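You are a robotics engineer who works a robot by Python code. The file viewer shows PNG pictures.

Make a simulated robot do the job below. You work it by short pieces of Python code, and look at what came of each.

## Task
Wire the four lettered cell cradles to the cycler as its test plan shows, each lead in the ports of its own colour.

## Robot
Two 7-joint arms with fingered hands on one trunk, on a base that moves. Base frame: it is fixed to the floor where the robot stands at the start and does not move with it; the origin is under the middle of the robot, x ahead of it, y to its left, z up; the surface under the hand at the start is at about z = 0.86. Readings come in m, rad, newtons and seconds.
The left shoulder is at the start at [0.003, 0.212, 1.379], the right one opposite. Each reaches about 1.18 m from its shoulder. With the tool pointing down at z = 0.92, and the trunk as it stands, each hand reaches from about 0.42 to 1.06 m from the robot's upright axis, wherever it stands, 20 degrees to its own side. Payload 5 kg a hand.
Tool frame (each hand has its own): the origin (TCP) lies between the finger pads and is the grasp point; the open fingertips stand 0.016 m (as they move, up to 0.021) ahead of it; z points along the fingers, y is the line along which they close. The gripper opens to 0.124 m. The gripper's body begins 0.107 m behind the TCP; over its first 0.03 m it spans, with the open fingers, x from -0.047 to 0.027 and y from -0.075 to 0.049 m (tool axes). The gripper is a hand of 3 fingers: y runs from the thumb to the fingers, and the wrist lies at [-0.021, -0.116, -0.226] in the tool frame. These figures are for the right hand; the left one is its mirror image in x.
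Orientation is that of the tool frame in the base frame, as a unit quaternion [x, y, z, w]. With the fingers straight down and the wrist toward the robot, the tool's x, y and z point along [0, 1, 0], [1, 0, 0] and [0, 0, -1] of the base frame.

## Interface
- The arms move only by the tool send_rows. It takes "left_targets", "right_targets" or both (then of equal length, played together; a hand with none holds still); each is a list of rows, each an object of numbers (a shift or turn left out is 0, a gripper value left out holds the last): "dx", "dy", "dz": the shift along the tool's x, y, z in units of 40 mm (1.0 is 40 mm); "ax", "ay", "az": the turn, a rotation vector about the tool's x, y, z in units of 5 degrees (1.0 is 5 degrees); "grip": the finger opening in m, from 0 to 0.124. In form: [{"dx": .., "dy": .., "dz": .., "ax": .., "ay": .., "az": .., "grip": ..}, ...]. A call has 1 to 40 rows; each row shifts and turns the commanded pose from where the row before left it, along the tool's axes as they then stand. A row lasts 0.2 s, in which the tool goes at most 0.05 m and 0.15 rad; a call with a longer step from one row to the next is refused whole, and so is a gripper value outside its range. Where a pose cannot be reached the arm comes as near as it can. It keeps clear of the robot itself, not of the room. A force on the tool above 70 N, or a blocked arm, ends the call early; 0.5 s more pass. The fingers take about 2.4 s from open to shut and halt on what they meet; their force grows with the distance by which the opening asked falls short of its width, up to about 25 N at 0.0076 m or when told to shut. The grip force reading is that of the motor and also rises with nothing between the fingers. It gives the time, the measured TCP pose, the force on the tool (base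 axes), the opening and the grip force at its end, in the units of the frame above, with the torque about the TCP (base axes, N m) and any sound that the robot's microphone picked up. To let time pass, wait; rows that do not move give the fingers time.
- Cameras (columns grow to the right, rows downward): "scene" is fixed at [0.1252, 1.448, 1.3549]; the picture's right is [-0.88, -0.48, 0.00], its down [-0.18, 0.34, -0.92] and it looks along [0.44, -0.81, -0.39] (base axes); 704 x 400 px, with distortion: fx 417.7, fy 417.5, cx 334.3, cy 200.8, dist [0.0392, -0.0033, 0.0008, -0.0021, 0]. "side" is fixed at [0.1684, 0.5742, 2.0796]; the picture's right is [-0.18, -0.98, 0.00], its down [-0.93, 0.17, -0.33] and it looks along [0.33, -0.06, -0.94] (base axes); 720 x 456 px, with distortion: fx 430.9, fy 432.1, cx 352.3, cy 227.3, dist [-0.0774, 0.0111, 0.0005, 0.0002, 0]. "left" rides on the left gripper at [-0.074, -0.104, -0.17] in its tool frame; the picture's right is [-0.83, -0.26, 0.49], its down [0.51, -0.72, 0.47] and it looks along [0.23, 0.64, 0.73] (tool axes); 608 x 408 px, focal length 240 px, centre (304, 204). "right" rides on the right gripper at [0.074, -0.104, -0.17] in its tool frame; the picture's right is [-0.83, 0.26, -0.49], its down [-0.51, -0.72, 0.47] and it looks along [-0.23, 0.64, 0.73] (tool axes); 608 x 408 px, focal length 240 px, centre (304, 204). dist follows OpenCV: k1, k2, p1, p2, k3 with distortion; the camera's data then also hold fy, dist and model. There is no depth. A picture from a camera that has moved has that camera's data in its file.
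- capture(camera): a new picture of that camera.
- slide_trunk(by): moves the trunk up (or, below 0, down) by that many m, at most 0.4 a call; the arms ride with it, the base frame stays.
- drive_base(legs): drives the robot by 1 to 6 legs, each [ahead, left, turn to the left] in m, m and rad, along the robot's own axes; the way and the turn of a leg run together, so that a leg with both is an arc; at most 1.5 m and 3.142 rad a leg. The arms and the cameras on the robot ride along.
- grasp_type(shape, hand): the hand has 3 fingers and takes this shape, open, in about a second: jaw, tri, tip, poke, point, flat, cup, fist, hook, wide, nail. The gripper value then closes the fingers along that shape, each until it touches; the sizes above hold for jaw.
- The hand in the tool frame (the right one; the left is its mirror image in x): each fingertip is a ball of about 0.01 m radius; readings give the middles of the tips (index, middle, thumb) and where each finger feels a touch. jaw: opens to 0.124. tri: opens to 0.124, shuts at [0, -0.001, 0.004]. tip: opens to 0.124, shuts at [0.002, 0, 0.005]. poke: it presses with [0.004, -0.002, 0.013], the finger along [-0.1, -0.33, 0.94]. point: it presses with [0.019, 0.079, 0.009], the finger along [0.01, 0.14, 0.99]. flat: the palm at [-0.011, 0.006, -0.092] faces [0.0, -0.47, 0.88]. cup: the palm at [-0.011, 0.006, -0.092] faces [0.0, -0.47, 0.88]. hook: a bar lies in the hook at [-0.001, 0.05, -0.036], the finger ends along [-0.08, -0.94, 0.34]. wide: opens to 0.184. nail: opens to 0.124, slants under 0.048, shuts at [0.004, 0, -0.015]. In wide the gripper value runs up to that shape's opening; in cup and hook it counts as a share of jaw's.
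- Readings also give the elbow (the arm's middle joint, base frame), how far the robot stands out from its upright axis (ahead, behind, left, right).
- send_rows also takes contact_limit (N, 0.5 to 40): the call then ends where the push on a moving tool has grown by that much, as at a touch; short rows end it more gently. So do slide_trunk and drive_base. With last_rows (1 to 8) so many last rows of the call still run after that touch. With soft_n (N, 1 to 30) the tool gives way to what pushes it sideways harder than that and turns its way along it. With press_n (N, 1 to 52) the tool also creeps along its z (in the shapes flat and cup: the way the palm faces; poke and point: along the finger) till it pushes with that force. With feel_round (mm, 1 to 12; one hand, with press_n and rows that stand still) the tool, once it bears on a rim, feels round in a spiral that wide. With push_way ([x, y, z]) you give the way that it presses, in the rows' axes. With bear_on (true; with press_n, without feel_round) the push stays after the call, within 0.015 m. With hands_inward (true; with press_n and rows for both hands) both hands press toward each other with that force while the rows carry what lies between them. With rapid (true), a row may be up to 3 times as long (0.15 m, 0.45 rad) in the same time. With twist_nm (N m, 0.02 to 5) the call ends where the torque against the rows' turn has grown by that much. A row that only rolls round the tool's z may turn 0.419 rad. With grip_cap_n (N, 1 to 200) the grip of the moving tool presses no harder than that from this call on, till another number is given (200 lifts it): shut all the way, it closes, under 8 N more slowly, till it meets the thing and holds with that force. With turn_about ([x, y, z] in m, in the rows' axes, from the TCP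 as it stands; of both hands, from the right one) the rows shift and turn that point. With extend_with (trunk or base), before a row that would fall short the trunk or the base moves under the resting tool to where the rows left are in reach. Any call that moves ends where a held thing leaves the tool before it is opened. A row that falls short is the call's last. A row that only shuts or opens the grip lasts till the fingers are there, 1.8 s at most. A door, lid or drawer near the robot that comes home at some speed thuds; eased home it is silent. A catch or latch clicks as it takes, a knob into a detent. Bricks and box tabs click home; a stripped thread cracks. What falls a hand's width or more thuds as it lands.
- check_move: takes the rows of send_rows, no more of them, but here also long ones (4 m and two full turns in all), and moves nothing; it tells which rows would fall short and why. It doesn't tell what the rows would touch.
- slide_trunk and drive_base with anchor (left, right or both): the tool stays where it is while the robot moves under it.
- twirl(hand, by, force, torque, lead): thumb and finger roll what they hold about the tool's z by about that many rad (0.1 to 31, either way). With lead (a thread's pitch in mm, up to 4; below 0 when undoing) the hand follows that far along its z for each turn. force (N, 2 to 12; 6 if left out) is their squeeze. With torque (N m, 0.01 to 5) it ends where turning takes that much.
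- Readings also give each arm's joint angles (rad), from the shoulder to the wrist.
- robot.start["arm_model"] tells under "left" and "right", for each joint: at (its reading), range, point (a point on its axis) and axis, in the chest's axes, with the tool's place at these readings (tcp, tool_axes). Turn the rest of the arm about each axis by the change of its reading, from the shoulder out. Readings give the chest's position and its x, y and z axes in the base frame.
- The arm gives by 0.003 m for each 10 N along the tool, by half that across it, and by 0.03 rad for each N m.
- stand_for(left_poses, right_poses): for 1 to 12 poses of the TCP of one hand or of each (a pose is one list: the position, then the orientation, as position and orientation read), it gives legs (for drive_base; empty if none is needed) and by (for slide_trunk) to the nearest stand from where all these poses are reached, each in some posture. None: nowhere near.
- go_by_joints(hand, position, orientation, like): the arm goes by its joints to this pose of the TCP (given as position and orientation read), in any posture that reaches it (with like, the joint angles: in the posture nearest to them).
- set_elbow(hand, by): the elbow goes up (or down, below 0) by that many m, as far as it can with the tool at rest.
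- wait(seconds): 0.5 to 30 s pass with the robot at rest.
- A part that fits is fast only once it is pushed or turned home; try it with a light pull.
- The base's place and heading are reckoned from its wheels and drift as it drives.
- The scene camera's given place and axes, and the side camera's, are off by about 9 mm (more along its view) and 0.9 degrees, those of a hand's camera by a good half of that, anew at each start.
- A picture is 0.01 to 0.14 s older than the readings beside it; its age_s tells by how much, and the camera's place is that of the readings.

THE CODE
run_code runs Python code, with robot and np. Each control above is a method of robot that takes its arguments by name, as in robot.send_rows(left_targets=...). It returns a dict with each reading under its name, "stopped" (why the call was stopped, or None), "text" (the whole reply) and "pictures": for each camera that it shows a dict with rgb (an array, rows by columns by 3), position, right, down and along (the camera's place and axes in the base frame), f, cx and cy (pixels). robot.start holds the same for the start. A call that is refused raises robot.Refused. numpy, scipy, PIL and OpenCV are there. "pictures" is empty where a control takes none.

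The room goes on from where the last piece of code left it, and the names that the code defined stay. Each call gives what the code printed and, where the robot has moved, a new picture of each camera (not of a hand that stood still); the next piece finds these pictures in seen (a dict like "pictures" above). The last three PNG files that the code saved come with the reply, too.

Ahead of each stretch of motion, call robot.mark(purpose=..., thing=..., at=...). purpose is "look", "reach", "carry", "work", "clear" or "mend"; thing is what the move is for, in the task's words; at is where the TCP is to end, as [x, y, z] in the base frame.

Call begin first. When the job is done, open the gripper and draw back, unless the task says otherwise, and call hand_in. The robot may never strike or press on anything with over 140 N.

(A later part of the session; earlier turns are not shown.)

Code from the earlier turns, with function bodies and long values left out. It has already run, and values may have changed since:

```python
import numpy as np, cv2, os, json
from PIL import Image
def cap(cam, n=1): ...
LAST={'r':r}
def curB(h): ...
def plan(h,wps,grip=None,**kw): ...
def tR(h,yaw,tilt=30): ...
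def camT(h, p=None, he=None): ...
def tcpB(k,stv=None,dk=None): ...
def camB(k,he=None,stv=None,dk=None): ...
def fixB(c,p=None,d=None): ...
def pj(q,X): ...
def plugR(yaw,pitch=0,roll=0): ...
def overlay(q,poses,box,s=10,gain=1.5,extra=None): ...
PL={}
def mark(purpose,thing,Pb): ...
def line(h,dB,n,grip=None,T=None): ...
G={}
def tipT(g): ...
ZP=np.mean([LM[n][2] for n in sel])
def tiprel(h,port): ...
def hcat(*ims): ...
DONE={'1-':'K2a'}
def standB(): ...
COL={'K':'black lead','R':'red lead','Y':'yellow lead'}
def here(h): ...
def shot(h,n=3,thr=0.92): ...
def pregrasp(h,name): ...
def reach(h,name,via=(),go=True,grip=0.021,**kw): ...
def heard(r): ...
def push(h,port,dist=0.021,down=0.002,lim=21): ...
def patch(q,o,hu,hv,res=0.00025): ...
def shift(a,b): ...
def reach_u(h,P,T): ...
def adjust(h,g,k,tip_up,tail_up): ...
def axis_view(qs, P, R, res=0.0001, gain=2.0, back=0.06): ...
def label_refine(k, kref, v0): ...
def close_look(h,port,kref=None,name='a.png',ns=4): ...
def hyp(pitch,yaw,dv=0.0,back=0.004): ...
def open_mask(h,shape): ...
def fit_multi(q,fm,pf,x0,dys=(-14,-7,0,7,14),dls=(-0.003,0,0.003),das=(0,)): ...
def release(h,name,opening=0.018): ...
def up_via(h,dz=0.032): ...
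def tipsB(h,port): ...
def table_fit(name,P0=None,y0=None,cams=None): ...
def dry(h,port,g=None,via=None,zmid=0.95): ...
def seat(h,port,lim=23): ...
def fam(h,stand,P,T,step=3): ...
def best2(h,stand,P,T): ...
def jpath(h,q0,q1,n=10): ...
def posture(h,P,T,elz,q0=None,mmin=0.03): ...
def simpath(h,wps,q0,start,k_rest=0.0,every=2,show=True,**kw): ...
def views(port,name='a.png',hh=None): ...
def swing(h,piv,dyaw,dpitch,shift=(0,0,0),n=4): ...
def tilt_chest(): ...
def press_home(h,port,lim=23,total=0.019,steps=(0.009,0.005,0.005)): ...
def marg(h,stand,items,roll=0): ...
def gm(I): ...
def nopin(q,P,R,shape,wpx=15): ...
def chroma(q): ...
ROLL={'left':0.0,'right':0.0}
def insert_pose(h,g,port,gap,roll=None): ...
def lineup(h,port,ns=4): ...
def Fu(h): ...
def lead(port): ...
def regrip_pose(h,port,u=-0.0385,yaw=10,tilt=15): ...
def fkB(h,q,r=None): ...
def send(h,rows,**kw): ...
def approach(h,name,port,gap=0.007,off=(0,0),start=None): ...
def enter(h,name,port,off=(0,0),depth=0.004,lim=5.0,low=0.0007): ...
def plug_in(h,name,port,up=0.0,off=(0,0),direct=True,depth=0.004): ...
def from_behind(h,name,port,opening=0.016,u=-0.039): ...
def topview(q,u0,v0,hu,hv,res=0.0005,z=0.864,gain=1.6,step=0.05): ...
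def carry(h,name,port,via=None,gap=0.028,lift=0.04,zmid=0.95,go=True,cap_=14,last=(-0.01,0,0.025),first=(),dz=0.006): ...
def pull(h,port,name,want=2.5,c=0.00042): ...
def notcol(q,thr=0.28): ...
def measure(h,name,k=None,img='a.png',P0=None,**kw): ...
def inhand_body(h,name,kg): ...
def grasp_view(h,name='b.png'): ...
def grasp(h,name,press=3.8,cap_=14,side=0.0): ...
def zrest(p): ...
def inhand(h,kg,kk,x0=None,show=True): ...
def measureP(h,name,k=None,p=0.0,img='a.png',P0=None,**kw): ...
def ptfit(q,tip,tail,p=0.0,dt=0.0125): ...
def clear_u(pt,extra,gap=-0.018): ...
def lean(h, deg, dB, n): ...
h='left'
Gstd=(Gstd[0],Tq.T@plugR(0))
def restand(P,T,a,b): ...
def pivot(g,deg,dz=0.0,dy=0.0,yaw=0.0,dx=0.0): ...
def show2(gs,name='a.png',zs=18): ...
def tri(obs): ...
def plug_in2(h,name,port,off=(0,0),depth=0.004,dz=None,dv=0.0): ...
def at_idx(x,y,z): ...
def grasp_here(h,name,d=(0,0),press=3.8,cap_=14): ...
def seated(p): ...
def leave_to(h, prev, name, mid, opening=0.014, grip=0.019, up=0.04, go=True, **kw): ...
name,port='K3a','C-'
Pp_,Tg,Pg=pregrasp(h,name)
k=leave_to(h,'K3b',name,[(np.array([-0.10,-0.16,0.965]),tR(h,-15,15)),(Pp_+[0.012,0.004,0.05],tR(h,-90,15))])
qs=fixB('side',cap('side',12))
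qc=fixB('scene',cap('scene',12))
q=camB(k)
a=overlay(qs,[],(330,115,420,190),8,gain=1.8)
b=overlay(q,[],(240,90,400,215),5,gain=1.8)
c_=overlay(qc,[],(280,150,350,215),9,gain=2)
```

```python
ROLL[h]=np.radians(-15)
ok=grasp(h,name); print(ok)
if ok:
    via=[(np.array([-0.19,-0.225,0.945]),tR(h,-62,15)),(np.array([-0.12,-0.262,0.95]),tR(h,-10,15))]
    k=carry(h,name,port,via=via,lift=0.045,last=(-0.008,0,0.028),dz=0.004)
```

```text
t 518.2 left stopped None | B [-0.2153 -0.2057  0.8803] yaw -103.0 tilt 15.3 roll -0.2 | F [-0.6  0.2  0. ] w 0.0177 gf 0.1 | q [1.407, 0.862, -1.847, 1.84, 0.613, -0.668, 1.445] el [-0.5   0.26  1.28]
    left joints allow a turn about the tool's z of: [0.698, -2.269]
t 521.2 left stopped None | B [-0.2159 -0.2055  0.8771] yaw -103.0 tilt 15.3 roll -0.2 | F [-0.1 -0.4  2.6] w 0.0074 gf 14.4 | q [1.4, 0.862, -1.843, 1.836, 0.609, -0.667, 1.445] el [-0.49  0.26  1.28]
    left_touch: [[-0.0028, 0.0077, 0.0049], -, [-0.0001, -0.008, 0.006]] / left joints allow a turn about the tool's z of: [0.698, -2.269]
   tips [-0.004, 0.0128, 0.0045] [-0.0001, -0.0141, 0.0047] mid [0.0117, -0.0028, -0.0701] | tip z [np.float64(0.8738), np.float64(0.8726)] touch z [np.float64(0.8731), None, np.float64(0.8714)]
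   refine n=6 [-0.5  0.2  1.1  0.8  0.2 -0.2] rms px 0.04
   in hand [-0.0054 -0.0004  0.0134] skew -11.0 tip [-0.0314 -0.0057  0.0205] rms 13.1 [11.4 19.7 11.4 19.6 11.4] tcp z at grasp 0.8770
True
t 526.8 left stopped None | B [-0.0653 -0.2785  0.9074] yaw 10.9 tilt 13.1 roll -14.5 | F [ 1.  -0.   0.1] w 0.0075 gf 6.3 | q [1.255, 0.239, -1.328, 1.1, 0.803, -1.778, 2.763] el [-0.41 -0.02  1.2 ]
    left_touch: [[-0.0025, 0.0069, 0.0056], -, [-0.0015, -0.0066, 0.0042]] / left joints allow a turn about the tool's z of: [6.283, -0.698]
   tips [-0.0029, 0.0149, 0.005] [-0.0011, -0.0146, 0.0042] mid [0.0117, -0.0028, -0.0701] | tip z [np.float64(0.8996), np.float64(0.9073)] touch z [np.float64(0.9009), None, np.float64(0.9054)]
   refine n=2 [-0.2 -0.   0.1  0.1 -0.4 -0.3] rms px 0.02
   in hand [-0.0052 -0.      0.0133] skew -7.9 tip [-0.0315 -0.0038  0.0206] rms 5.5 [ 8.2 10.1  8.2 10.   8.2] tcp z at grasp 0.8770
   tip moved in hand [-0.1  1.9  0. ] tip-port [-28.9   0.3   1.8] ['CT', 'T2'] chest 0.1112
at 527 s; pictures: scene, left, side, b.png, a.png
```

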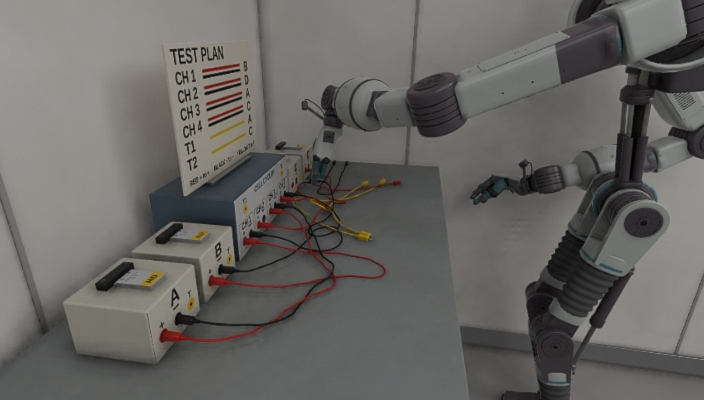

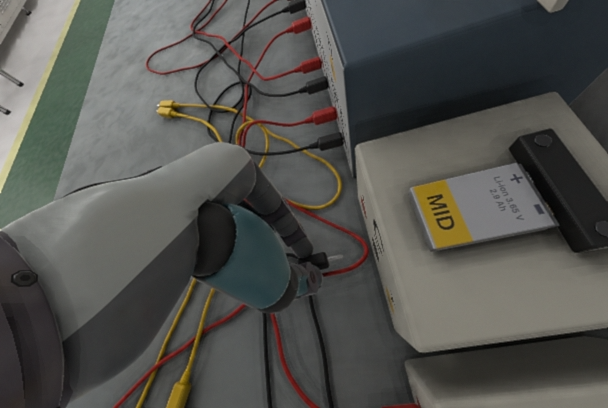

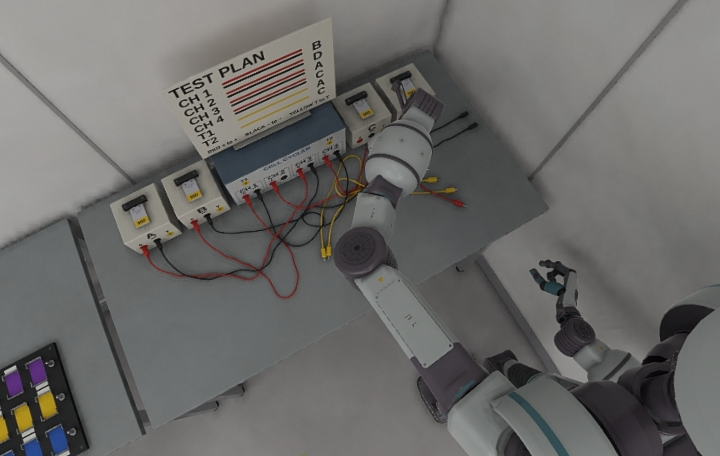

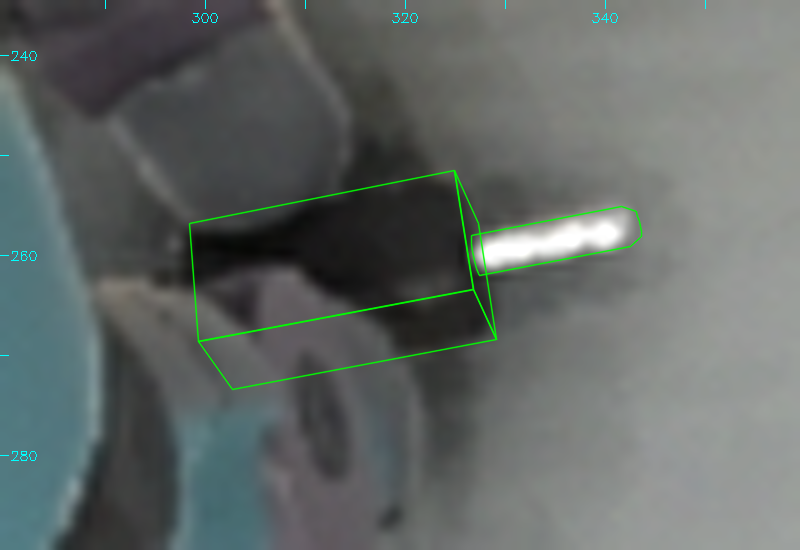

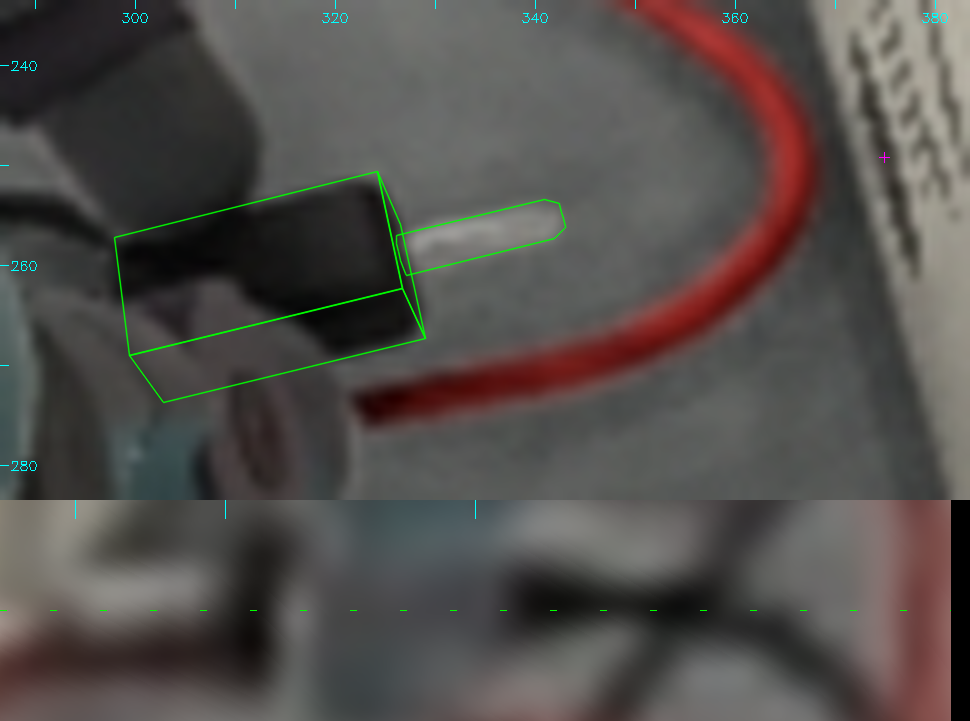

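```python
def pull(h,port,name,want=2.8,c=0.00045):
    d=(want-Fu(h))*c; mark('work',COL[name[0]],curB(h)[0]+[-d,0,0]); up=0.0004*np.clip(LAST['r'][h+'_force'][2],0,4)
    r=send(h,line(h,[-d,-lead(port)*0.7,up],max(2,int(d/0.003)))+[{},{}],grip_cap_n=15); print('   pull %.1f N'%Fu(h))
    if Fu(h)<1.5 and not heard(r):
        r=send(h,line(h,[-(3.5-Fu(h))*0.00045,0,0],2)+[{},{}]); print('   pull %.1f N'%Fu(h))
    if Fu(h)>1.5 and not heard(r): DONE[port]=name; return True
    return False
G[h]=adjust(h,G[h],k,0.0004,0.0004); ok=plug_in2(h,name,port,depth=0.0038)
```

```text
t 527.9 left stopped None | B [-0.0411 -0.2775  0.9045] yaw 8.3 tilt 13.5 roll -15.1 | F [-0.6  0.2 -0.1] w 0.0075 gf 6.5 | q [1.265, 0.218, -1.328, 1.023, 0.787, -1.719, 2.688] el [-0.41 -0.03  1.2 ]
    left_touch: [[-0.0027, 0.0072, 0.005], -, [-0.0024, -0.006, 0.0038]] / left joints allow a turn about the tool's z of: [6.283, -0.698]
   tip [-5.2  0.3 -0.7] chest 0.1109
t 529.3 left stopped None | B [-0.0328 -0.2766  0.9047] yaw 8.3 tilt 13.5 roll -15.1 | F [-1.4  1.1  0.4] w 0.0077 gf 6.3 | q [1.272, 0.202, -1.325, 0.981, 0.784, -1.705, 2.665] el [-0.41 -0.03  1.2 ]
    left_touch: [[-0.0021, 0.0073, 0.005], -, [-0.0006, -0.0064, 0.0046]] / left joints allow a turn about the tool's z of: [6.283, -0.698]
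   tip [ 3.2  1.3 -0.5]
t 530.6 left stopped None | B [-0.0262 -0.2771  0.9032] yaw 8.4 tilt 13.4 roll -15.1 | F [-6.9  2.4  2. ] w 0.0077 gf 14.0 | q [1.288, 0.19, -1.346, 0.946, 0.803, -1.686, 2.658] el [-0.4  -0.04  1.2 ]
    left_touch: [[-0.0022, 0.0072, 0.005], -, [0.0001, -0.0066, 0.004]] / left joints allow a turn about the tool's z of: [4.363, -0.698]
   tip [ 9.8  0.8 -2.1] chest 0.1121
t 532.6 left stopped None | B [-0.0164 -0.2784  0.9038] yaw 8.7 tilt 13.2 roll -15.1 | F [-17.    0.1   5.2] w 0.0073 gf 21.5 | q [1.299, 0.162, -1.34, 0.876, 0.801, -1.667, 2.625] el [-0.4  -0.05  1.21]
    left_touch: [[-0.0029, 0.0082, 0.0046], -, [0.0041, -0.0045, 0.003]] / left joints allow a turn about the tool's z of: [4.014, -0.698] / heard: snap
   tip [19.5 -0.4 -1.6] fingers [[-13.7, 14.2, 2.2], [-18.5, -12.4, 9.0]] chest 0.1105
t 533.7 left stopped None | B [-0.0187 -0.2782  0.9043] yaw 8.5 tilt 13.6 roll -15.0 | F [-0.8  2.2  2.4] w 0.0079 gf 15.2 | q [1.293, 0.175, -1.339, 0.908, 0.794, -1.674, 2.639] el [-0.41 -0.05  1.21]
    left_touch: [[-0.0024, 0.0078, 0.0054], -, [0.0021, -0.0051, 0.0025]] / left joints allow a turn about the tool's z of: [4.189, -0.873]
   pull -0.8 N
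t 534.6 left stopped None | B [-0.0194 -0.2776  0.9043] yaw 8.5 tilt 13.6 roll -15.0 | F [2.6 1.2 2.4] w 0.007 gf 14.7 | q [1.292, 0.178, -1.339, 0.915, 0.794, -1.677, 2.642] el [-0.4  -0.05  1.21]
    left_touch: [[-0.0035, 0.0075, 0.005], -, [0.0008, -0.0048, 0.0031]] / left joints allow a turn about the tool's z of: [4.363, -0.873]
   pull 2.6 N
SEATED
at 535 s; pictures: scene, left, side
```

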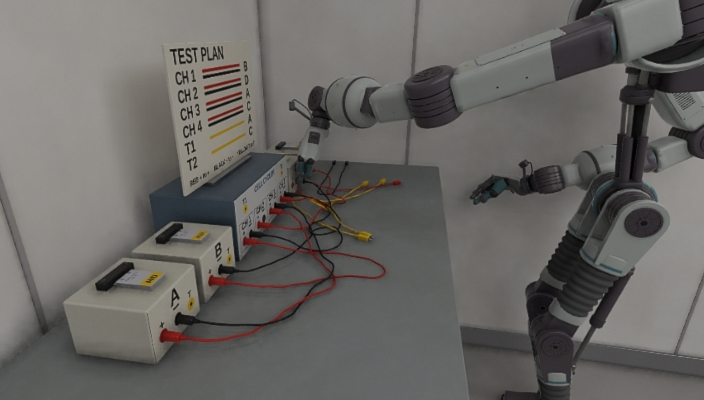

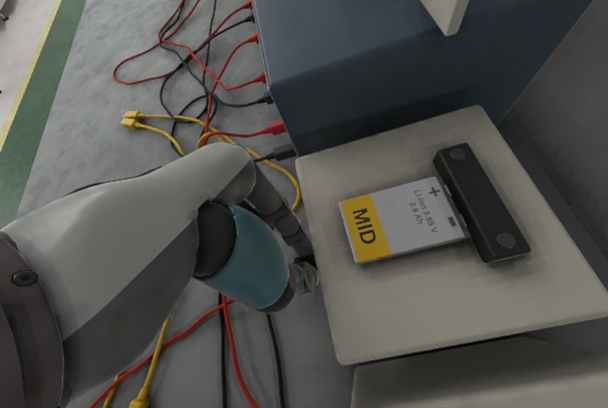

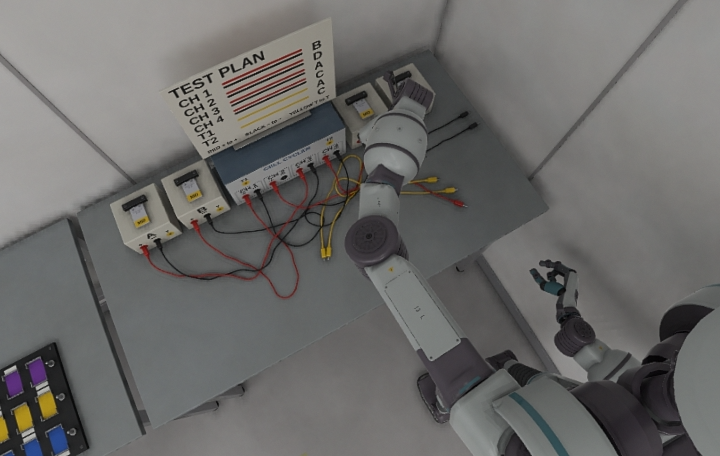

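```python
qs=fixB('side',cap('side',8)); name,port='R4a','C+'
table_fit(name,P0=np.r_[-0.32,-0.405,ZP],y0=np.radians(-143),cams=[qs])
Pp_,Tg,Pg=pregrasp(h,name); mid=[(np.array([-0.10,-0.29,0.965]),tR(h,-15,15)),(Pp_+[0.02,0.01,0.045],tR(h,-120,15))]
Pc_,Tc_=curB(h); o=simpath(h,up_via(h)+mid+[(Pp_,Tg)],LAST['r']['left_joint angles'],(Pc_,Tc_),every=4,rad=0.02)
if min(x[2] for x in o)>0.1: k=leave_to(h,'K3a',name,mid,opening=0.017,grip=0.02)
```

```text
R4a [-0.3197 -0.4051  0.8655] -143.0 rms 6.1
    [ 1.33  0.27 -1.42  1.23  0.75 -1.82  2.62] [-0.4  -0.    1.22] 0.19
    [ 1.37  0.38 -1.57  1.58  0.65 -1.76  2.41] [-0.4   0.05  1.24] 0.25
    [ 1.4   0.5  -1.65  1.81  0.58 -1.49  2.13] [-0.41  0.11  1.25] 0.52
    [ 1.43  0.59 -1.72  1.93  0.57 -1.15  1.79] [-0.42  0.15  1.27] 0.59
    [ 1.5   0.62 -1.82  1.94  0.73 -0.8   1.36] [-0.42  0.16  1.3 ] 0.57
    [ 1.52  0.58 -1.93  1.86  0.86 -0.58  1.08] [-0.41  0.14  1.3 ] 0.64
t 536.2 left stopped None | B [-0.0205 -0.2792  0.903 ] yaw 8.4 tilt 13.6 roll -15.1 | F [ 0.9 -1.1  0.7] w 0.0178 gf 0.1 | q [1.29, 0.178, -1.339, 0.918, 0.794, -1.677, 2.642] el [-0.41 -0.05  1.2 ]
    left joints allow a turn about the tool's z of: [4.363, -0.873]
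t 542.4 left stopped None | B [-0.3088 -0.3939  0.9122] yaw -134.1 tilt 14.9 roll 0.2 | F [-0.7  0.4  0.1] w 0.0175 gf 0.1 | q [1.52, 0.586, -1.925, 1.857, 0.871, -0.574, 1.056] el [-0.42  0.14  1.3 ]
    left joints allow a turn about the tool's z of: [0.349, -2.443]
    R4a [-0.3211 -0.4048  0.8655] yaw -141.2 rms 4.3 moved [-1.4  0.3  0. ] 1.7
at 542 s; pictures: scene, left, side, a.png
```

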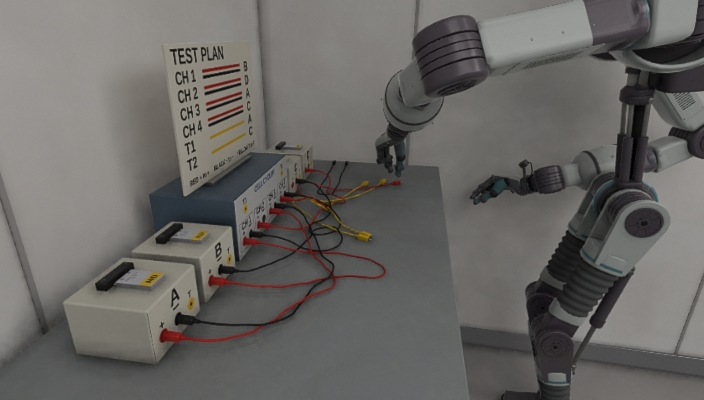

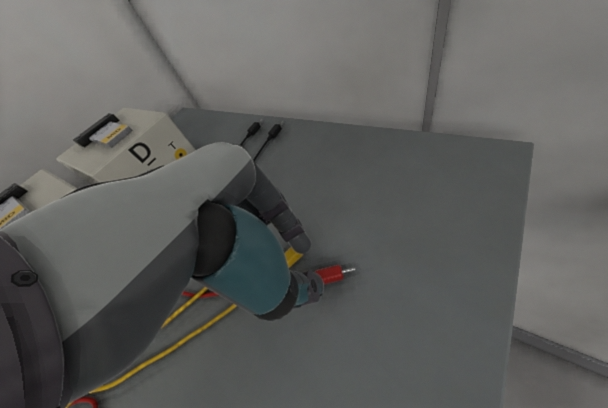

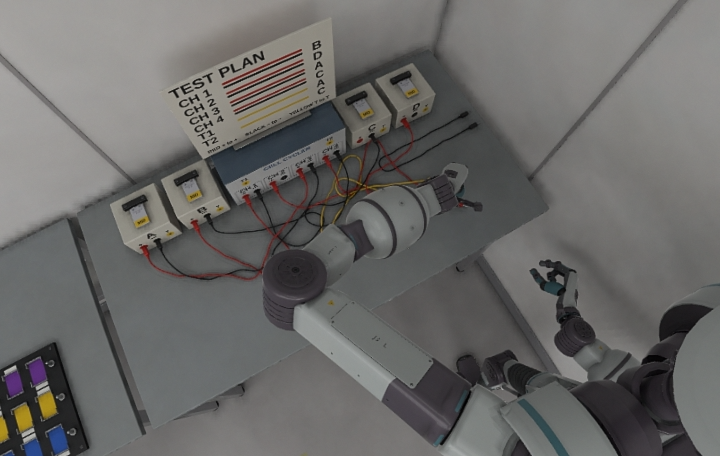

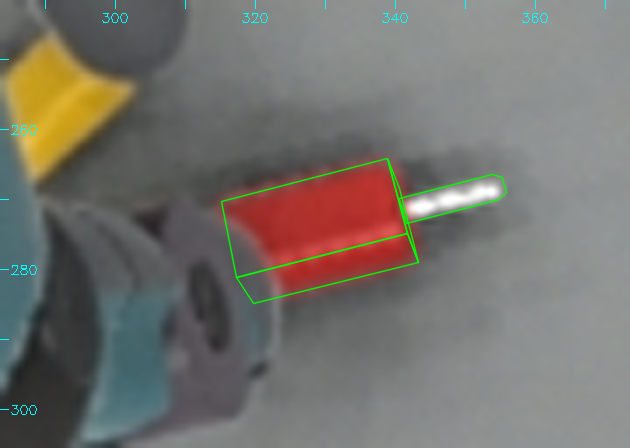

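```python
qc=fixB('scene',cap('scene',16)); P,y=PL[name][:2]; c=pj(qc,P)[0]
Image.fromarray(np.vstack([overlay(qc,[] if p is None else [(np.r_[P[:2],zrest(p)],plugR(y,p))],(c[0]-30,c[1]-7,c[0]+12,c[1]+8),18,gain=2.0,extra=[] if p is None else [(np.r_[P[:2],zrest(p)]-plugR(y,p)[:,0]*d)[None] for d in(0.025,0.04,0.06)]) for p in(None,0,np.radians(-6))])).save('a.png')
```

```text
at 542 s; pictures: a.png
```

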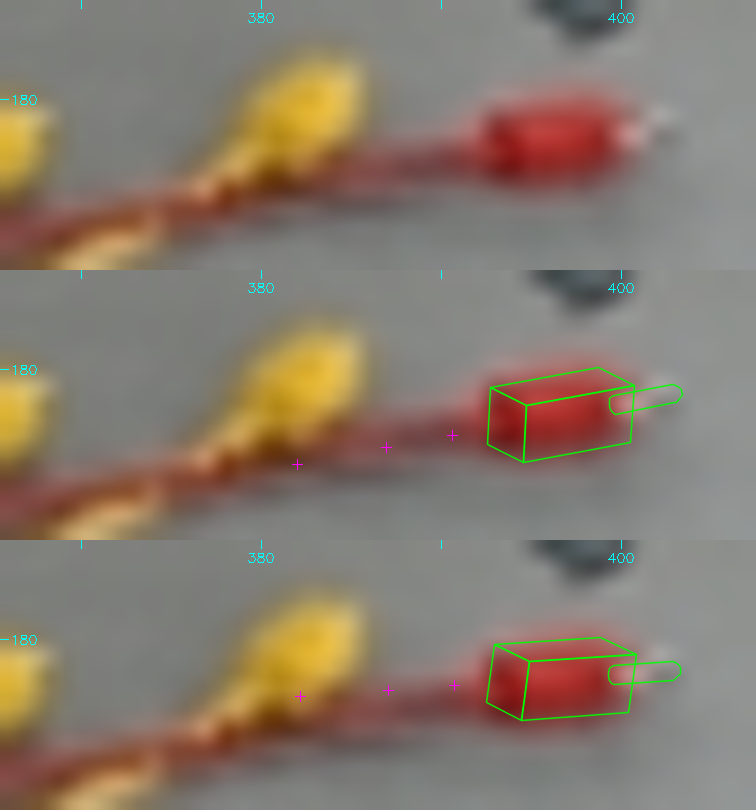

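```python
ROLL[h]=np.radians(-13)
ok=grasp(h,name); print(ok)
if ok:
    via=[(np.array([-0.265,-0.32,0.95]),tR(h,-85,15)),(np.array([-0.14,-0.245,0.955]),tR(h,-12,15))]
    k=carry(h,name,port,via=via,lift=0.045,last=(-0.008,0.002,0.028),dz=0.004)
```

```text
t 543.6 left stopped None | B [-0.3149 -0.3985  0.8801] yaw -132.3 tilt 14.8 roll 0.1 | F [0.3 0.2 0. ] w 0.0175 gf 0.1 | q [1.44, 0.574, -1.902, 1.834, 0.77, -0.59, 1.122] el [-0.43  0.14  1.27]
    left joints allow a turn about the tool's z of: [0.524, -2.443]
t 546.1 left stopped None | B [-0.3161 -0.3982  0.8753] yaw -132.3 tilt 14.8 roll 0.1 | F [-0.6  1.   4.5] w 0.0085 gf 13.3 | q [1.433, 0.572, -1.902, 1.827, 0.766, -0.588, 1.119] el [-0.43  0.13  1.27]
    left_touch: [[-0.0019, 0.0064, 0.0051], -, [0.0024, -0.0102, 0.0068]] / left joints allow a turn about the tool's z of: [0.524, -2.443]
   tips [-0.0033, 0.013, 0.0053] [0.0002, -0.0151, 0.0028] mid [0.0124, -0.0047, -0.0691] | tip z [np.float64(0.871), np.float64(0.8725)] touch z [np.float64(0.8708), None, np.float64(0.8681)]
   refine n=2 [-0.3 -1.2  0.2  0.4 -0.   1. ] rms px 0.09
   in hand [-0.0049  0.0001  0.0127] skew -10.5 tip [-0.0311 -0.0049  0.0195] rms 3.8 tcp z 0.8765 chest 0.1101
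True
t 552.6 left stopped None | B [-0.0642 -0.2364  0.9065] yaw 11.2 tilt 12.3 roll -12.8 | F [-0.7 -0.9  0.7] w 0.0043 gf 5.8 | q [1.215, 0.288, -1.262, 1.131, 0.74, -1.817, 2.71] el [-0.42  0.01  1.18]
    left_touch: [[-0.0014, 0.0057, 0.0063], -, [-0.0007, -0.0075, 0.0043]] / left joints allow a turn about the tool's z of: [6.283, -0.698]
   tips [-0.0029, 0.0131, 0.0061] [0.0003, -0.0161, 0.0037] mid [0.0122, -0.0029, -0.0706] | tip z [np.float64(0.8984), np.float64(0.9065)] touch z [np.float64(0.8995), None, np.float64(0.9042)]
   in hand [-0.0062  0.0004  0.013 ] skew -9.8 tip [-0.0324 -0.0043  0.0199] rms 7.7 [ 9.3 11.1  9.3 13.   9.3] tcp z at grasp 0.8765
   tip moved in hand [-1.3  0.7  0.3] tip-port [-27.7   1.2   0.7] [] chest 0.1112
at 553 s; pictures: scene, right, left, side, b.png, a.png
```

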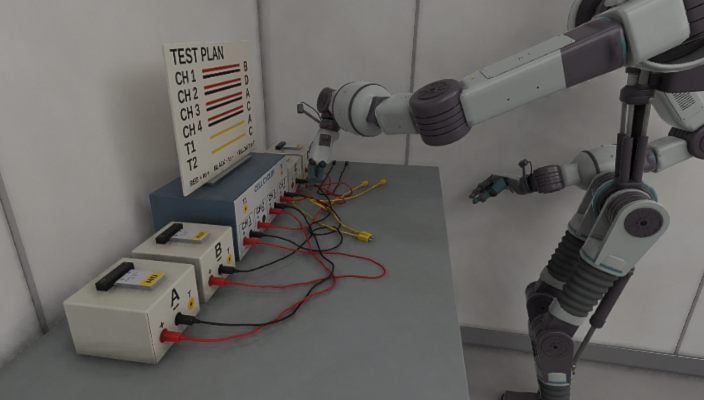

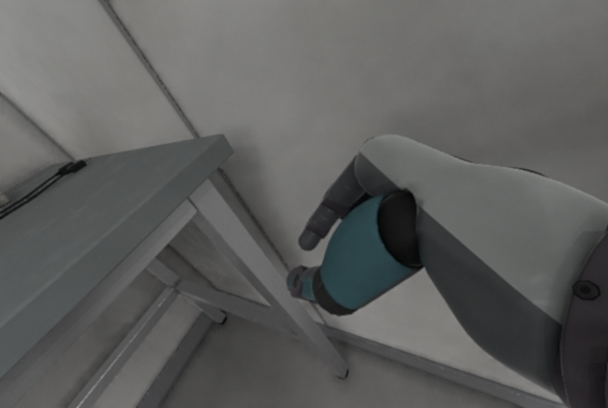

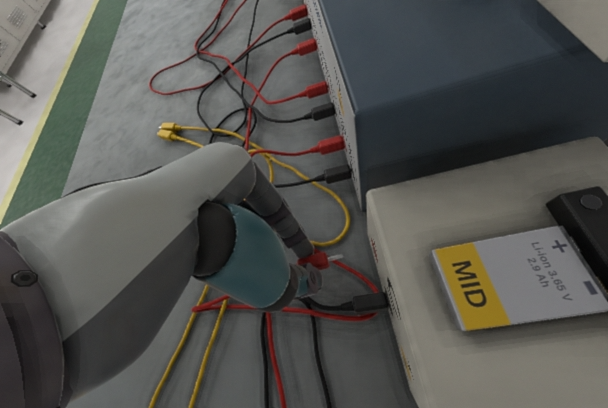

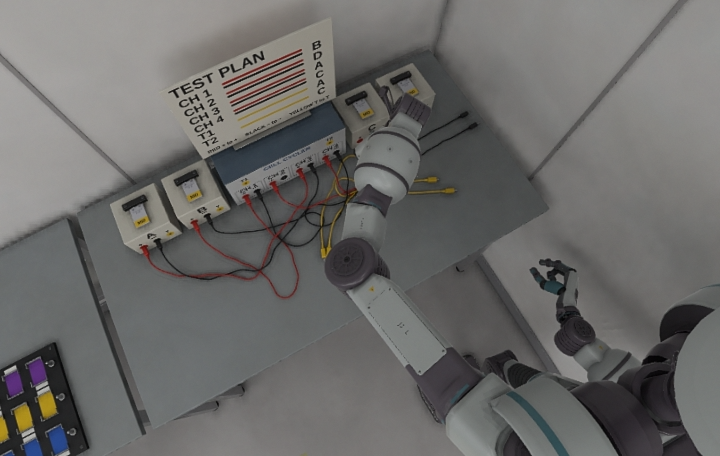

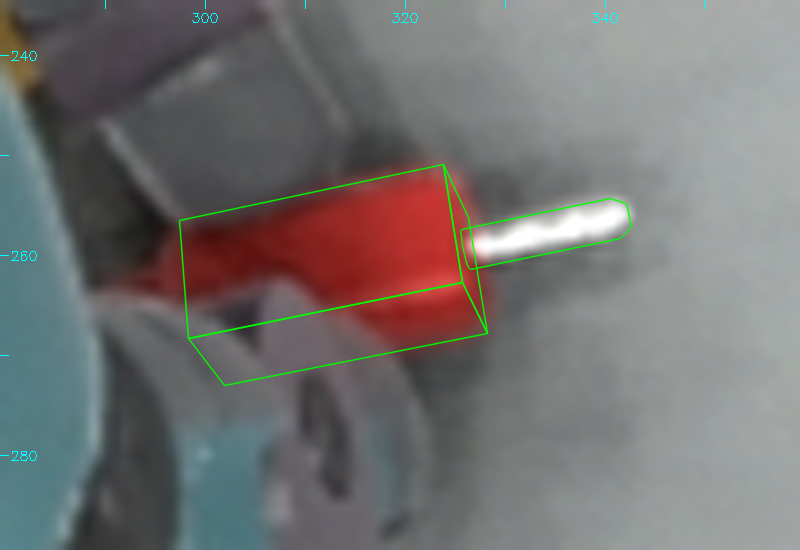

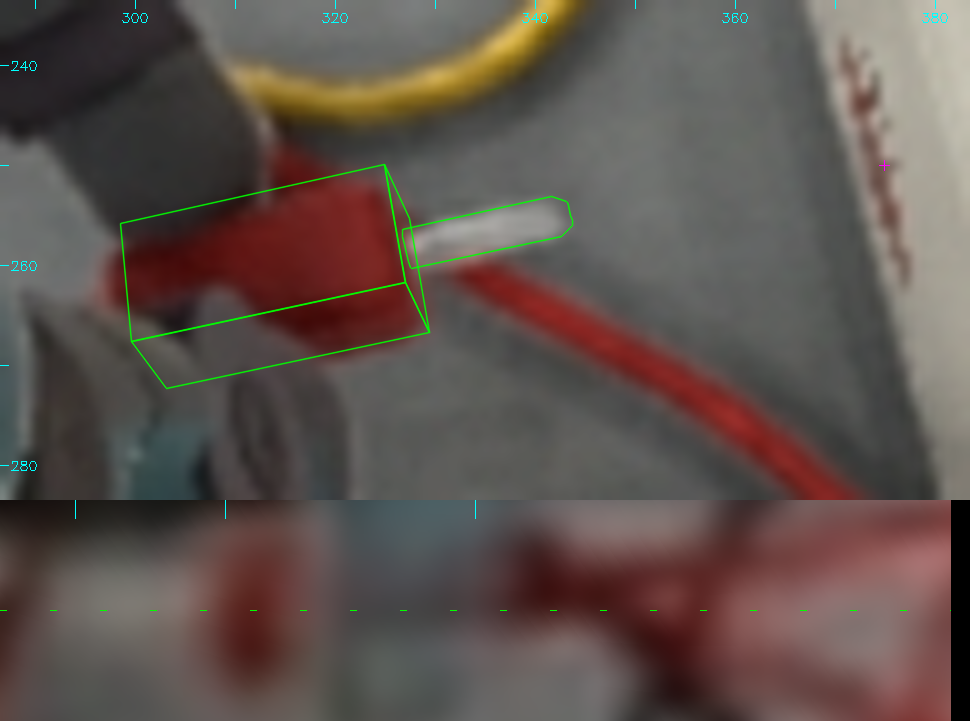

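```python
def about_tip(g,yaw=0.0,pitch=0.0,d=(0,0,0)):
    R2=g[1]@plugR(np.radians(yaw),np.radians(pitch)); t=tipT(g)+g[1]@np.array(d); return (t-R2[:,0]*0.0275,R2)
G[h]=about_tip(G[h],2.5,-1.0,(-0.001,0,0)); P_,T_=tcpB(k)
Image.fromarray(overlay(camB(k),[(P_+T_@G[h][0],T_@G[h][1])],(287,234,384,284),10,gain=1.5)).save('b.png')
ok=plug_in2(h,name,port,depth=0.004)
```

```text
t 553.9 left stopped None | B [-0.0418 -0.2356  0.9027] yaw 7.6 tilt 14.3 roll -13.3 | F [-0.2  0.6  0.3] w 0.004 gf 6.0 | q [1.234, 0.283, -1.29, 1.089, 0.723, -1.744, 2.656] el [-0.42  0.    1.19]
    left_touch: [[-0.0021, 0.0058, 0.0052], -, [-0.0008, -0.0067, 0.004]] / left joints allow a turn about the tool's z of: [6.283, -0.698]
   tip [-6.   0.3 -1.6] chest 0.1120
t 555.5 left stopped stopped in row 5 (left hand): the force on the tool changed by as much as was asked; the commanded pose now lies on the row's line, as far along as the tool got | B [-0.0357 -0.2349  0.9025] yaw 7.6 tilt 14.3 roll -13.3 | F [-0.1  0.1  0.1] w 0.0076 gf 10.3 | q [1.239, 0.271, -1.286, 1.059, 0.719, -1.733, 2.641] el [-0.42  0.    1.19]
    left_touch: [[-0.0024, 0.0047, 0.0052], -, [0.0, -0.0087, 0.0025]] / left joints allow a turn about the tool's z of: [6.283, -0.698] / stopped in row 5 (left hand): the force on the tool changed by as much as was asked; the commanded pose now lies on the row's line, as far along as the tool got
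   jump expected 4.4
   tip [ 0.   1.  -1.8]
NOT SEATED
at 556 s; pictures: scene, left, side, b.png, a.png
```

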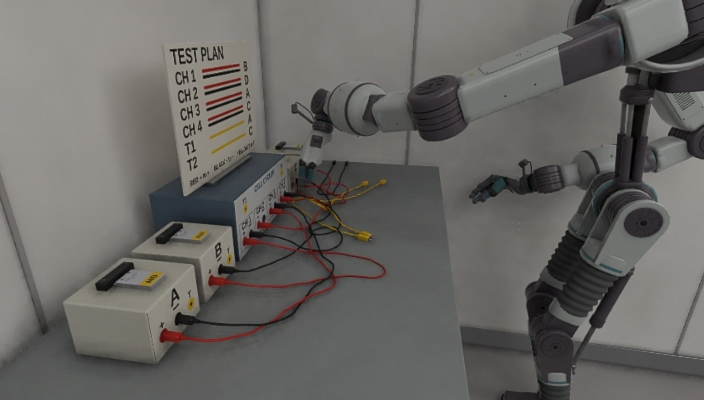

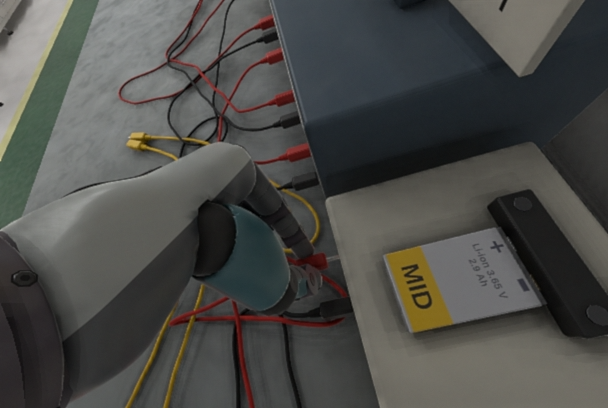

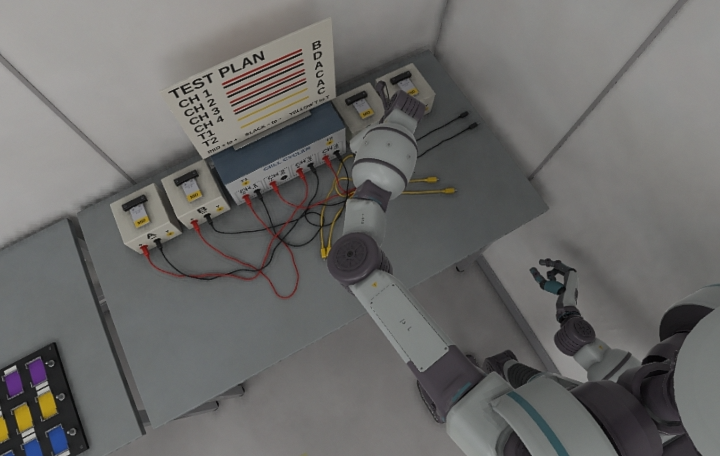

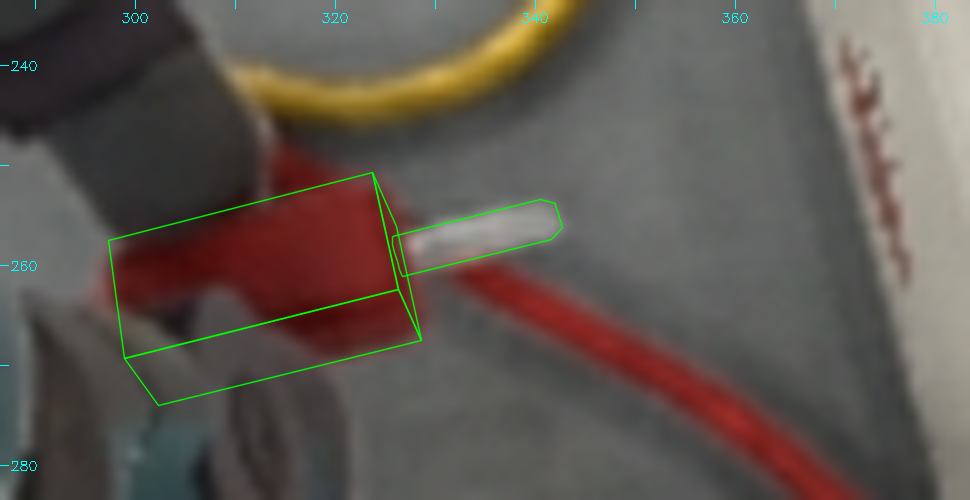

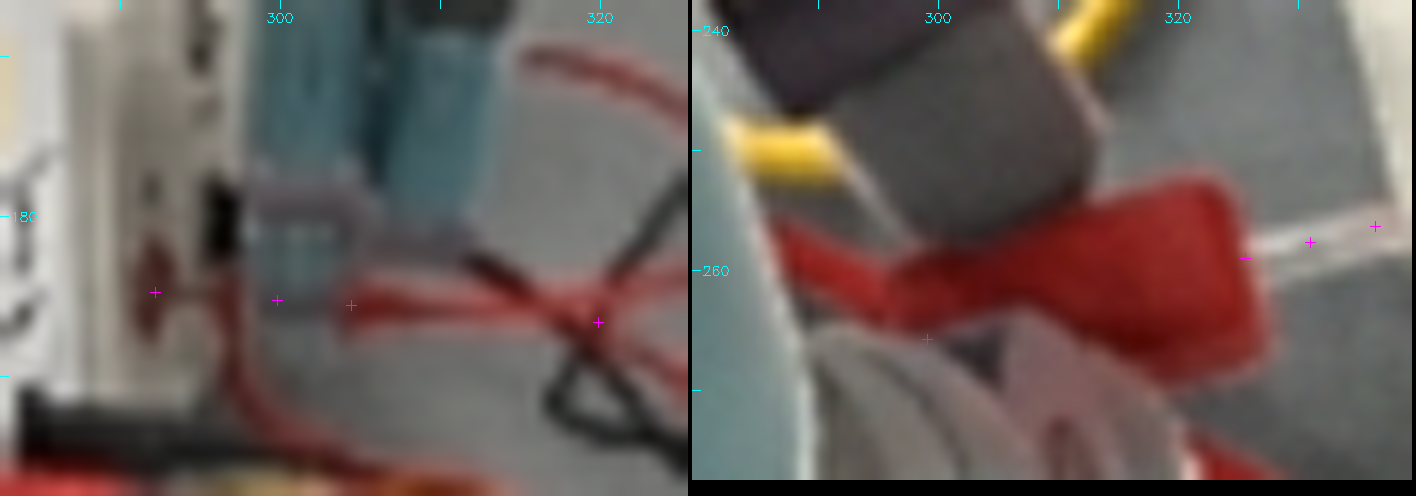

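```python
mark('mend',COL['R'],curB(h)[0]+[-0.002,0,0.0014])
r=send(h,line(h,[-0.003,-0.0004,0.0015],2)); d=tiprel(h,port); print(d,'chest %.4f'%tilt_chest())
e=np.array([0,0.5,-0.2])-d; e=np.where(abs(e)>0.6,e*0.8,0)*1e-3; print(e)
r=send(h,line(h,[0.001,e[1],e[2]],1)+line(h,[0.0035-d[0]*1e-3-0.001,0,0],4),contact_limit=5.5); d=tiprel(h,port); print('   tip',d,'chest %.4f'%tilt_chest())
def finish(h,name,port,dz=None,dv=0.0,off=(0,0)):
    d=tiprel(h,port)
    if dz is None: dz=-0.0012-0.5*np.clip(d[2]*1e-3+0.0007-off[1],-0.001,0.003)
    go=0.0077
    r=send(h,line(h,[go*0.25,dv-0.5*np.clip(d[1]*1e-3-off[0],-0.002,0.002),dz],1)+line(h,[go*0.75,lead(port)*0.5,-0.0006],3),contact_limit=12); d=tiprel(h,port); print('   tip',d,'chest %.4f'%tilt_chest()); ok='snap' in heard(r)
    if not ok and d[0]>7.5 and d[2]<1.5+off[1]*1e3 and not r['stopped']:
        r=send(h,line(h,[0.0095+(21+Fu(h))*0.0004,lead(port)*0.7,-0.001],7),contact_limit=26+min(Fu(h),0),grip_cap_n=22); print('   tip',tiprel(h,port),'fingers',tipsB(h,port).tolist(),'chest %.4f'%tilt_chest()); ok='snap' in heard(r)
    if ok: ok=pull(h,port,name)
    print('SEATED' if ok else 'NOT SEATED')
    if not ok: views(port,hh=h)
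    return ok
if not r['stopped'] and Fu(h)>-4.2: ok=finish(h,name,port)
else: views(port,hh=h)
```

```text
t 557.1 left stopped None | B [-0.037  -0.2359  0.9058] yaw 7.6 tilt 14.5 roll -13.3 | F [-0.  -0.7  0.2] w 0.0076 gf 6.4 | q [1.239, 0.274, -1.283, 1.072, 0.719, -1.742, 2.644] el [-0.41 -0.    1.19]
    left_touch: [[-0.0021, 0.0052, 0.0053], -, [-0.0009, -0.0071, 0.0045]] / left joints allow a turn about the tool's z of: [6.283, -0.698]
[-1.2  0.   1.5] chest 0.1119
[ 0.00096  0.      -0.00136]
t 558.6 left stopped None | B [-0.0314 -0.2352  0.9046] yaw 7.6 tilt 14.3 roll -13.3 | F [-0.8  0.4  0. ] w 0.0076 gf 6.2 | q [1.241, 0.267, -1.281, 1.051, 0.717, -1.733, 2.634] el [-0.42 -0.    1.19]
    left_touch: [[-0.0017, 0.0053, 0.0046], -, [-0.0012, -0.0076, 0.0033]] / left joints allow a turn about the tool's z of: [6.283, -0.698]
   tip [4.4 0.7 0.3] chest 0.1117
t 559.9 left stopped None | B [-0.0255 -0.2356  0.9031] yaw 7.7 tilt 14.2 roll -13.2 | F [-7.6  0.7  1.9] w 0.0076 gf 14.6 | q [1.246, 0.251, -1.281, 1.011, 0.714, -1.719, 2.618] el [-0.41 -0.01  1.19]
    left_touch: [[-0.0019, 0.0056, 0.0047], -, [0.0002, -0.006, 0.003]] / left joints allow a turn about the tool's z of: [6.283, -0.873]
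   tip [10.2  0.3 -1.3] chest 0.1112
t 561.7 left stopped None | B [-0.0153 -0.2361  0.904 ] yaw 7.9 tilt 14.1 roll -13.1 | F [-18.    3.4   4. ] w 0.0057 gf 22.4 | q [1.257, 0.223, -1.276, 0.944, 0.712, -1.702, 2.588] el [-0.41 -0.02  1.19]
    left_touch: [[-0.0023, 0.007, 0.0045], -, [0.0049, -0.0042, 0.0023]] / left joints allow a turn about the tool's z of: [4.189, -0.873] / heard: snap
   tip [20.4  0.  -0.5] fingers [[-13.1, 14.9, 0.6], [-18.8, -10.8, 9.2]] chest 0.1098
t 563.0 left stopped None | B [-0.0168 -0.2371  0.9036] yaw 7.7 tilt 14.6 roll -13.1 | F [0.6 2.7 2.8] w 0.0067 gf 15.2 | q [1.25, 0.236, -1.274, 0.977, 0.703, -1.707, 2.602] el [-0.41 -0.02  1.19]
    left_touch: [[-0.0016, 0.0068, 0.0054], -, [0.0028, -0.0063, 0.0025]] / left joints allow a turn about the tool's z of: [4.363, -0.873]
   pull 0.6 N
t 563.8 left stopped None | B [-0.0184 -0.2365  0.903 ] yaw 7.5 tilt 14.6 roll -13.2 | F [ 3.7 -0.2  1.7] w 0.0066 gf 15.3 | q [1.248, 0.241, -1.272, 0.986, 0.703, -1.709, 2.606] el [-0.42 -0.02  1.19]
    left_touch: [[-0.0024, 0.0068, 0.0046], -, [0.0038, -0.0059, 0.0034]] / left joints allow a turn about the tool's z of: [4.538, -0.873]
   pull 3.7 N
SEATED
at 564 s; pictures: scene, left, side
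```

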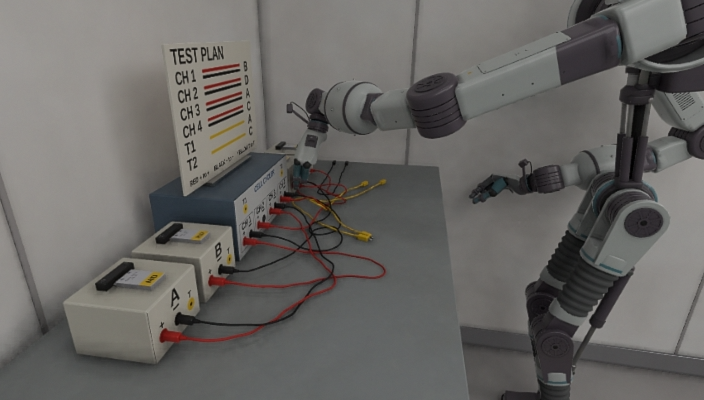

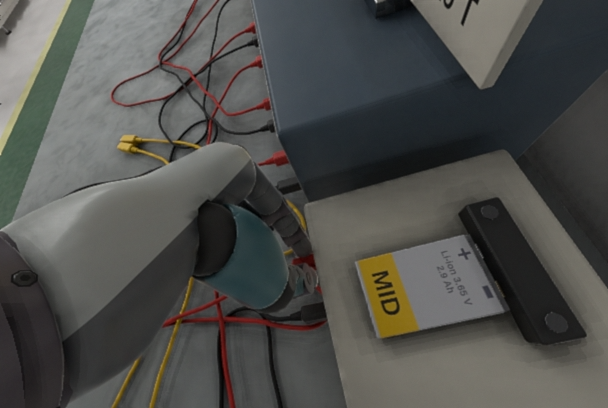

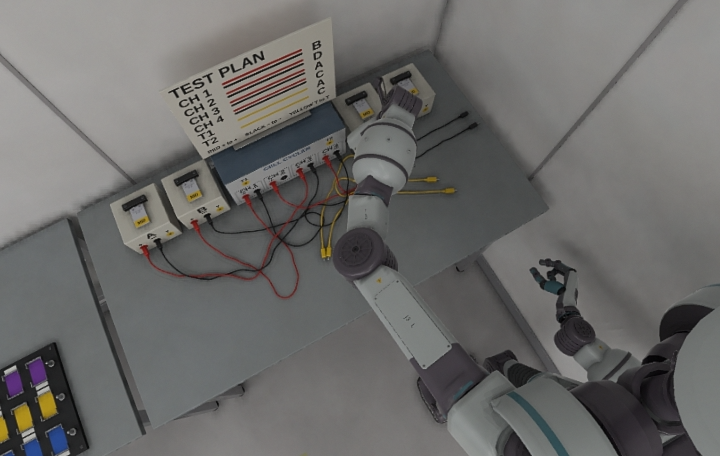

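```python
qs=fixB('side',cap('side',8)); name,port='K4b','2-'
for n in('K4a','K4b'): table_fit(n,cams=[qs])
Pp_,Tg,Pg=pregrasp(h,name); mid=[(np.array([-0.11,-0.27,0.965]),tR(h,-12,15)),(Pp_+[-0.003,0.04,0.045],tR(h,-72,15))]
Pc_,Tc_=curB(h); o=simpath(h,up_via(h)+mid+[(Pp_,Tg),(Pg,Tg)],LAST['r']['left_joint angles'],(Pc_,Tc_),every=3,rad=0.02)
print('cam',Pg+Tg@camT(h)['position'])
ROLL[h]=0.0; Pi,Ti=insert_pose(h,Gstd,port,0.028)
via2=[(np.array([-0.2,-0.5,0.975]),tR(h,-72,15)),(np.array([-0.21,-0.2,0.99]),tR(h,-40,15)),(np.array([-0.13,0.01,0.97]),tR(h,0,15))]
o2=simpath(h,[(Pg+[0,0,0.05],Tg)]+via2+[(Pi+[-0.008,0,0.028],Ti),(Pi,Ti),(Pi+[0.05,0,0],Ti)],o[-1][0],(Pg,Tg),every=3,rad=0.022,vmax=0.035,wmax=0.125); print(len(o),len(o2))
```

```text
K4a [-0.0638 -0.5979  0.8655] -87.9 rms 5.0
K4b [-0.1143 -0.5981  0.8655] -89.5 rms 5.2
    [ 1.27  0.3  -1.3   1.21  0.69 -1.83  2.62] [-0.41  0.02  1.2 ] 0.17
    [ 1.3   0.32 -1.44  1.45  0.62 -1.9   2.49] [-0.4   0.02  1.21] 0.11
    [ 1.34  0.24 -1.52  1.44  0.58 -1.7   2.27] [-0.39 -0.02  1.22] 0.31
    [ 1.36  0.15 -1.57  1.37  0.57 -1.46  2.02] [-0.39 -0.06  1.23] 0.55
    [ 1.35  0.04 -1.61  1.2   0.59 -1.19  1.78] [-0.4  -0.11  1.22] 0.44
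    [ 1.31 -0.01 -1.63  1.08  0.57 -1.09  1.75] [-0.41 -0.14  1.2 ] 0.39
cam [-0.20873831 -0.63468505  1.07069315]
    [ 1.32 -0.01 -1.62  1.1   0.58 -1.11  1.74] [-0.41 -0.13  1.21] 0.39
    [ 1.36  0.1  -1.6   1.36  0.58 -1.29  1.84] [-0.39 -0.08  1.23] 0.50
    [ 1.37  0.26 -1.59  1.66  0.56 -1.5   2.01] [-0.39 -0.01  1.23] 0.51
    [ 1.35  0.42 -1.57  1.81  0.56 -1.62  2.14] [-0.4   0.07  1.23] 0.38
    [ 1.33  0.57 -1.54  1.92  0.57 -1.71  2.25] [-0.43  0.14  1.23] 0.29
    [ 1.31  0.71 -1.51  1.96  0.6  -1.78  2.35] [-0.46  0.2   1.24] 0.23
    [ 1.28  0.77 -1.45  1.85  0.65 -1.84  2.47] [-0.48  0.22  1.24] 0.17
    [ 1.27  0.79 -1.4   1.66  0.7  -1.87  2.57] [-0.48  0.23  1.24] 0.14
    [ 1.25  0.65 -1.4   1.3   0.69 -1.79  2.59] [-0.45  0.17  1.21] 0.22
    [ 1.28  0.56 -1.4   1.12  0.68 -1.72  2.51] [-0.43  0.14  1.22] 0.29
18 28
at 564 s; pictures: none, as the robot has not moved
```

```python
mid=[(np.array([-0.10,-0.28,0.96]),tR(h,-17,16)),(Pp_+[-0.003,0.04,0.045],tR(h,-72,15))]
k=leave_to(h,'R4a',name,mid,opening=0.015,grip=0.02)
```

```text
t 567.2 left stopped None | B [-0.0145 -0.2384  0.9133] yaw 7.6 tilt 14.4 roll -13.2 | F [1.  0.2 0.2] w 0.0148 gf 0.0 | q [1.258, 0.237, -1.265, 0.983, 0.705, -1.721, 2.595] el [-0.41 -0.02  1.19]
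    left joints allow a turn about the tool's z of: [4.538, -0.873]
t 572.0 left stopped None | B [-0.1216 -0.58    0.9106] yaw -80.5 tilt 14.9 roll 0.1 | F [-0.6  0.7  0.8] w 0.0194 gf 0.1 | q [1.328, 0.031, -1.604, 1.171, 0.578, -1.145, 1.742] el [-0.41 -0.12  1.21]
    left joints allow a turn about the tool's z of: [1.047, -1.222]
    K4b [-0.1146 -0.6012  0.8655] yaw -88.1 rms 5.7 moved [-0.3 -3.1  0. ] 1.4
at 572 s; pictures: scene, right, left, side, a.png
```

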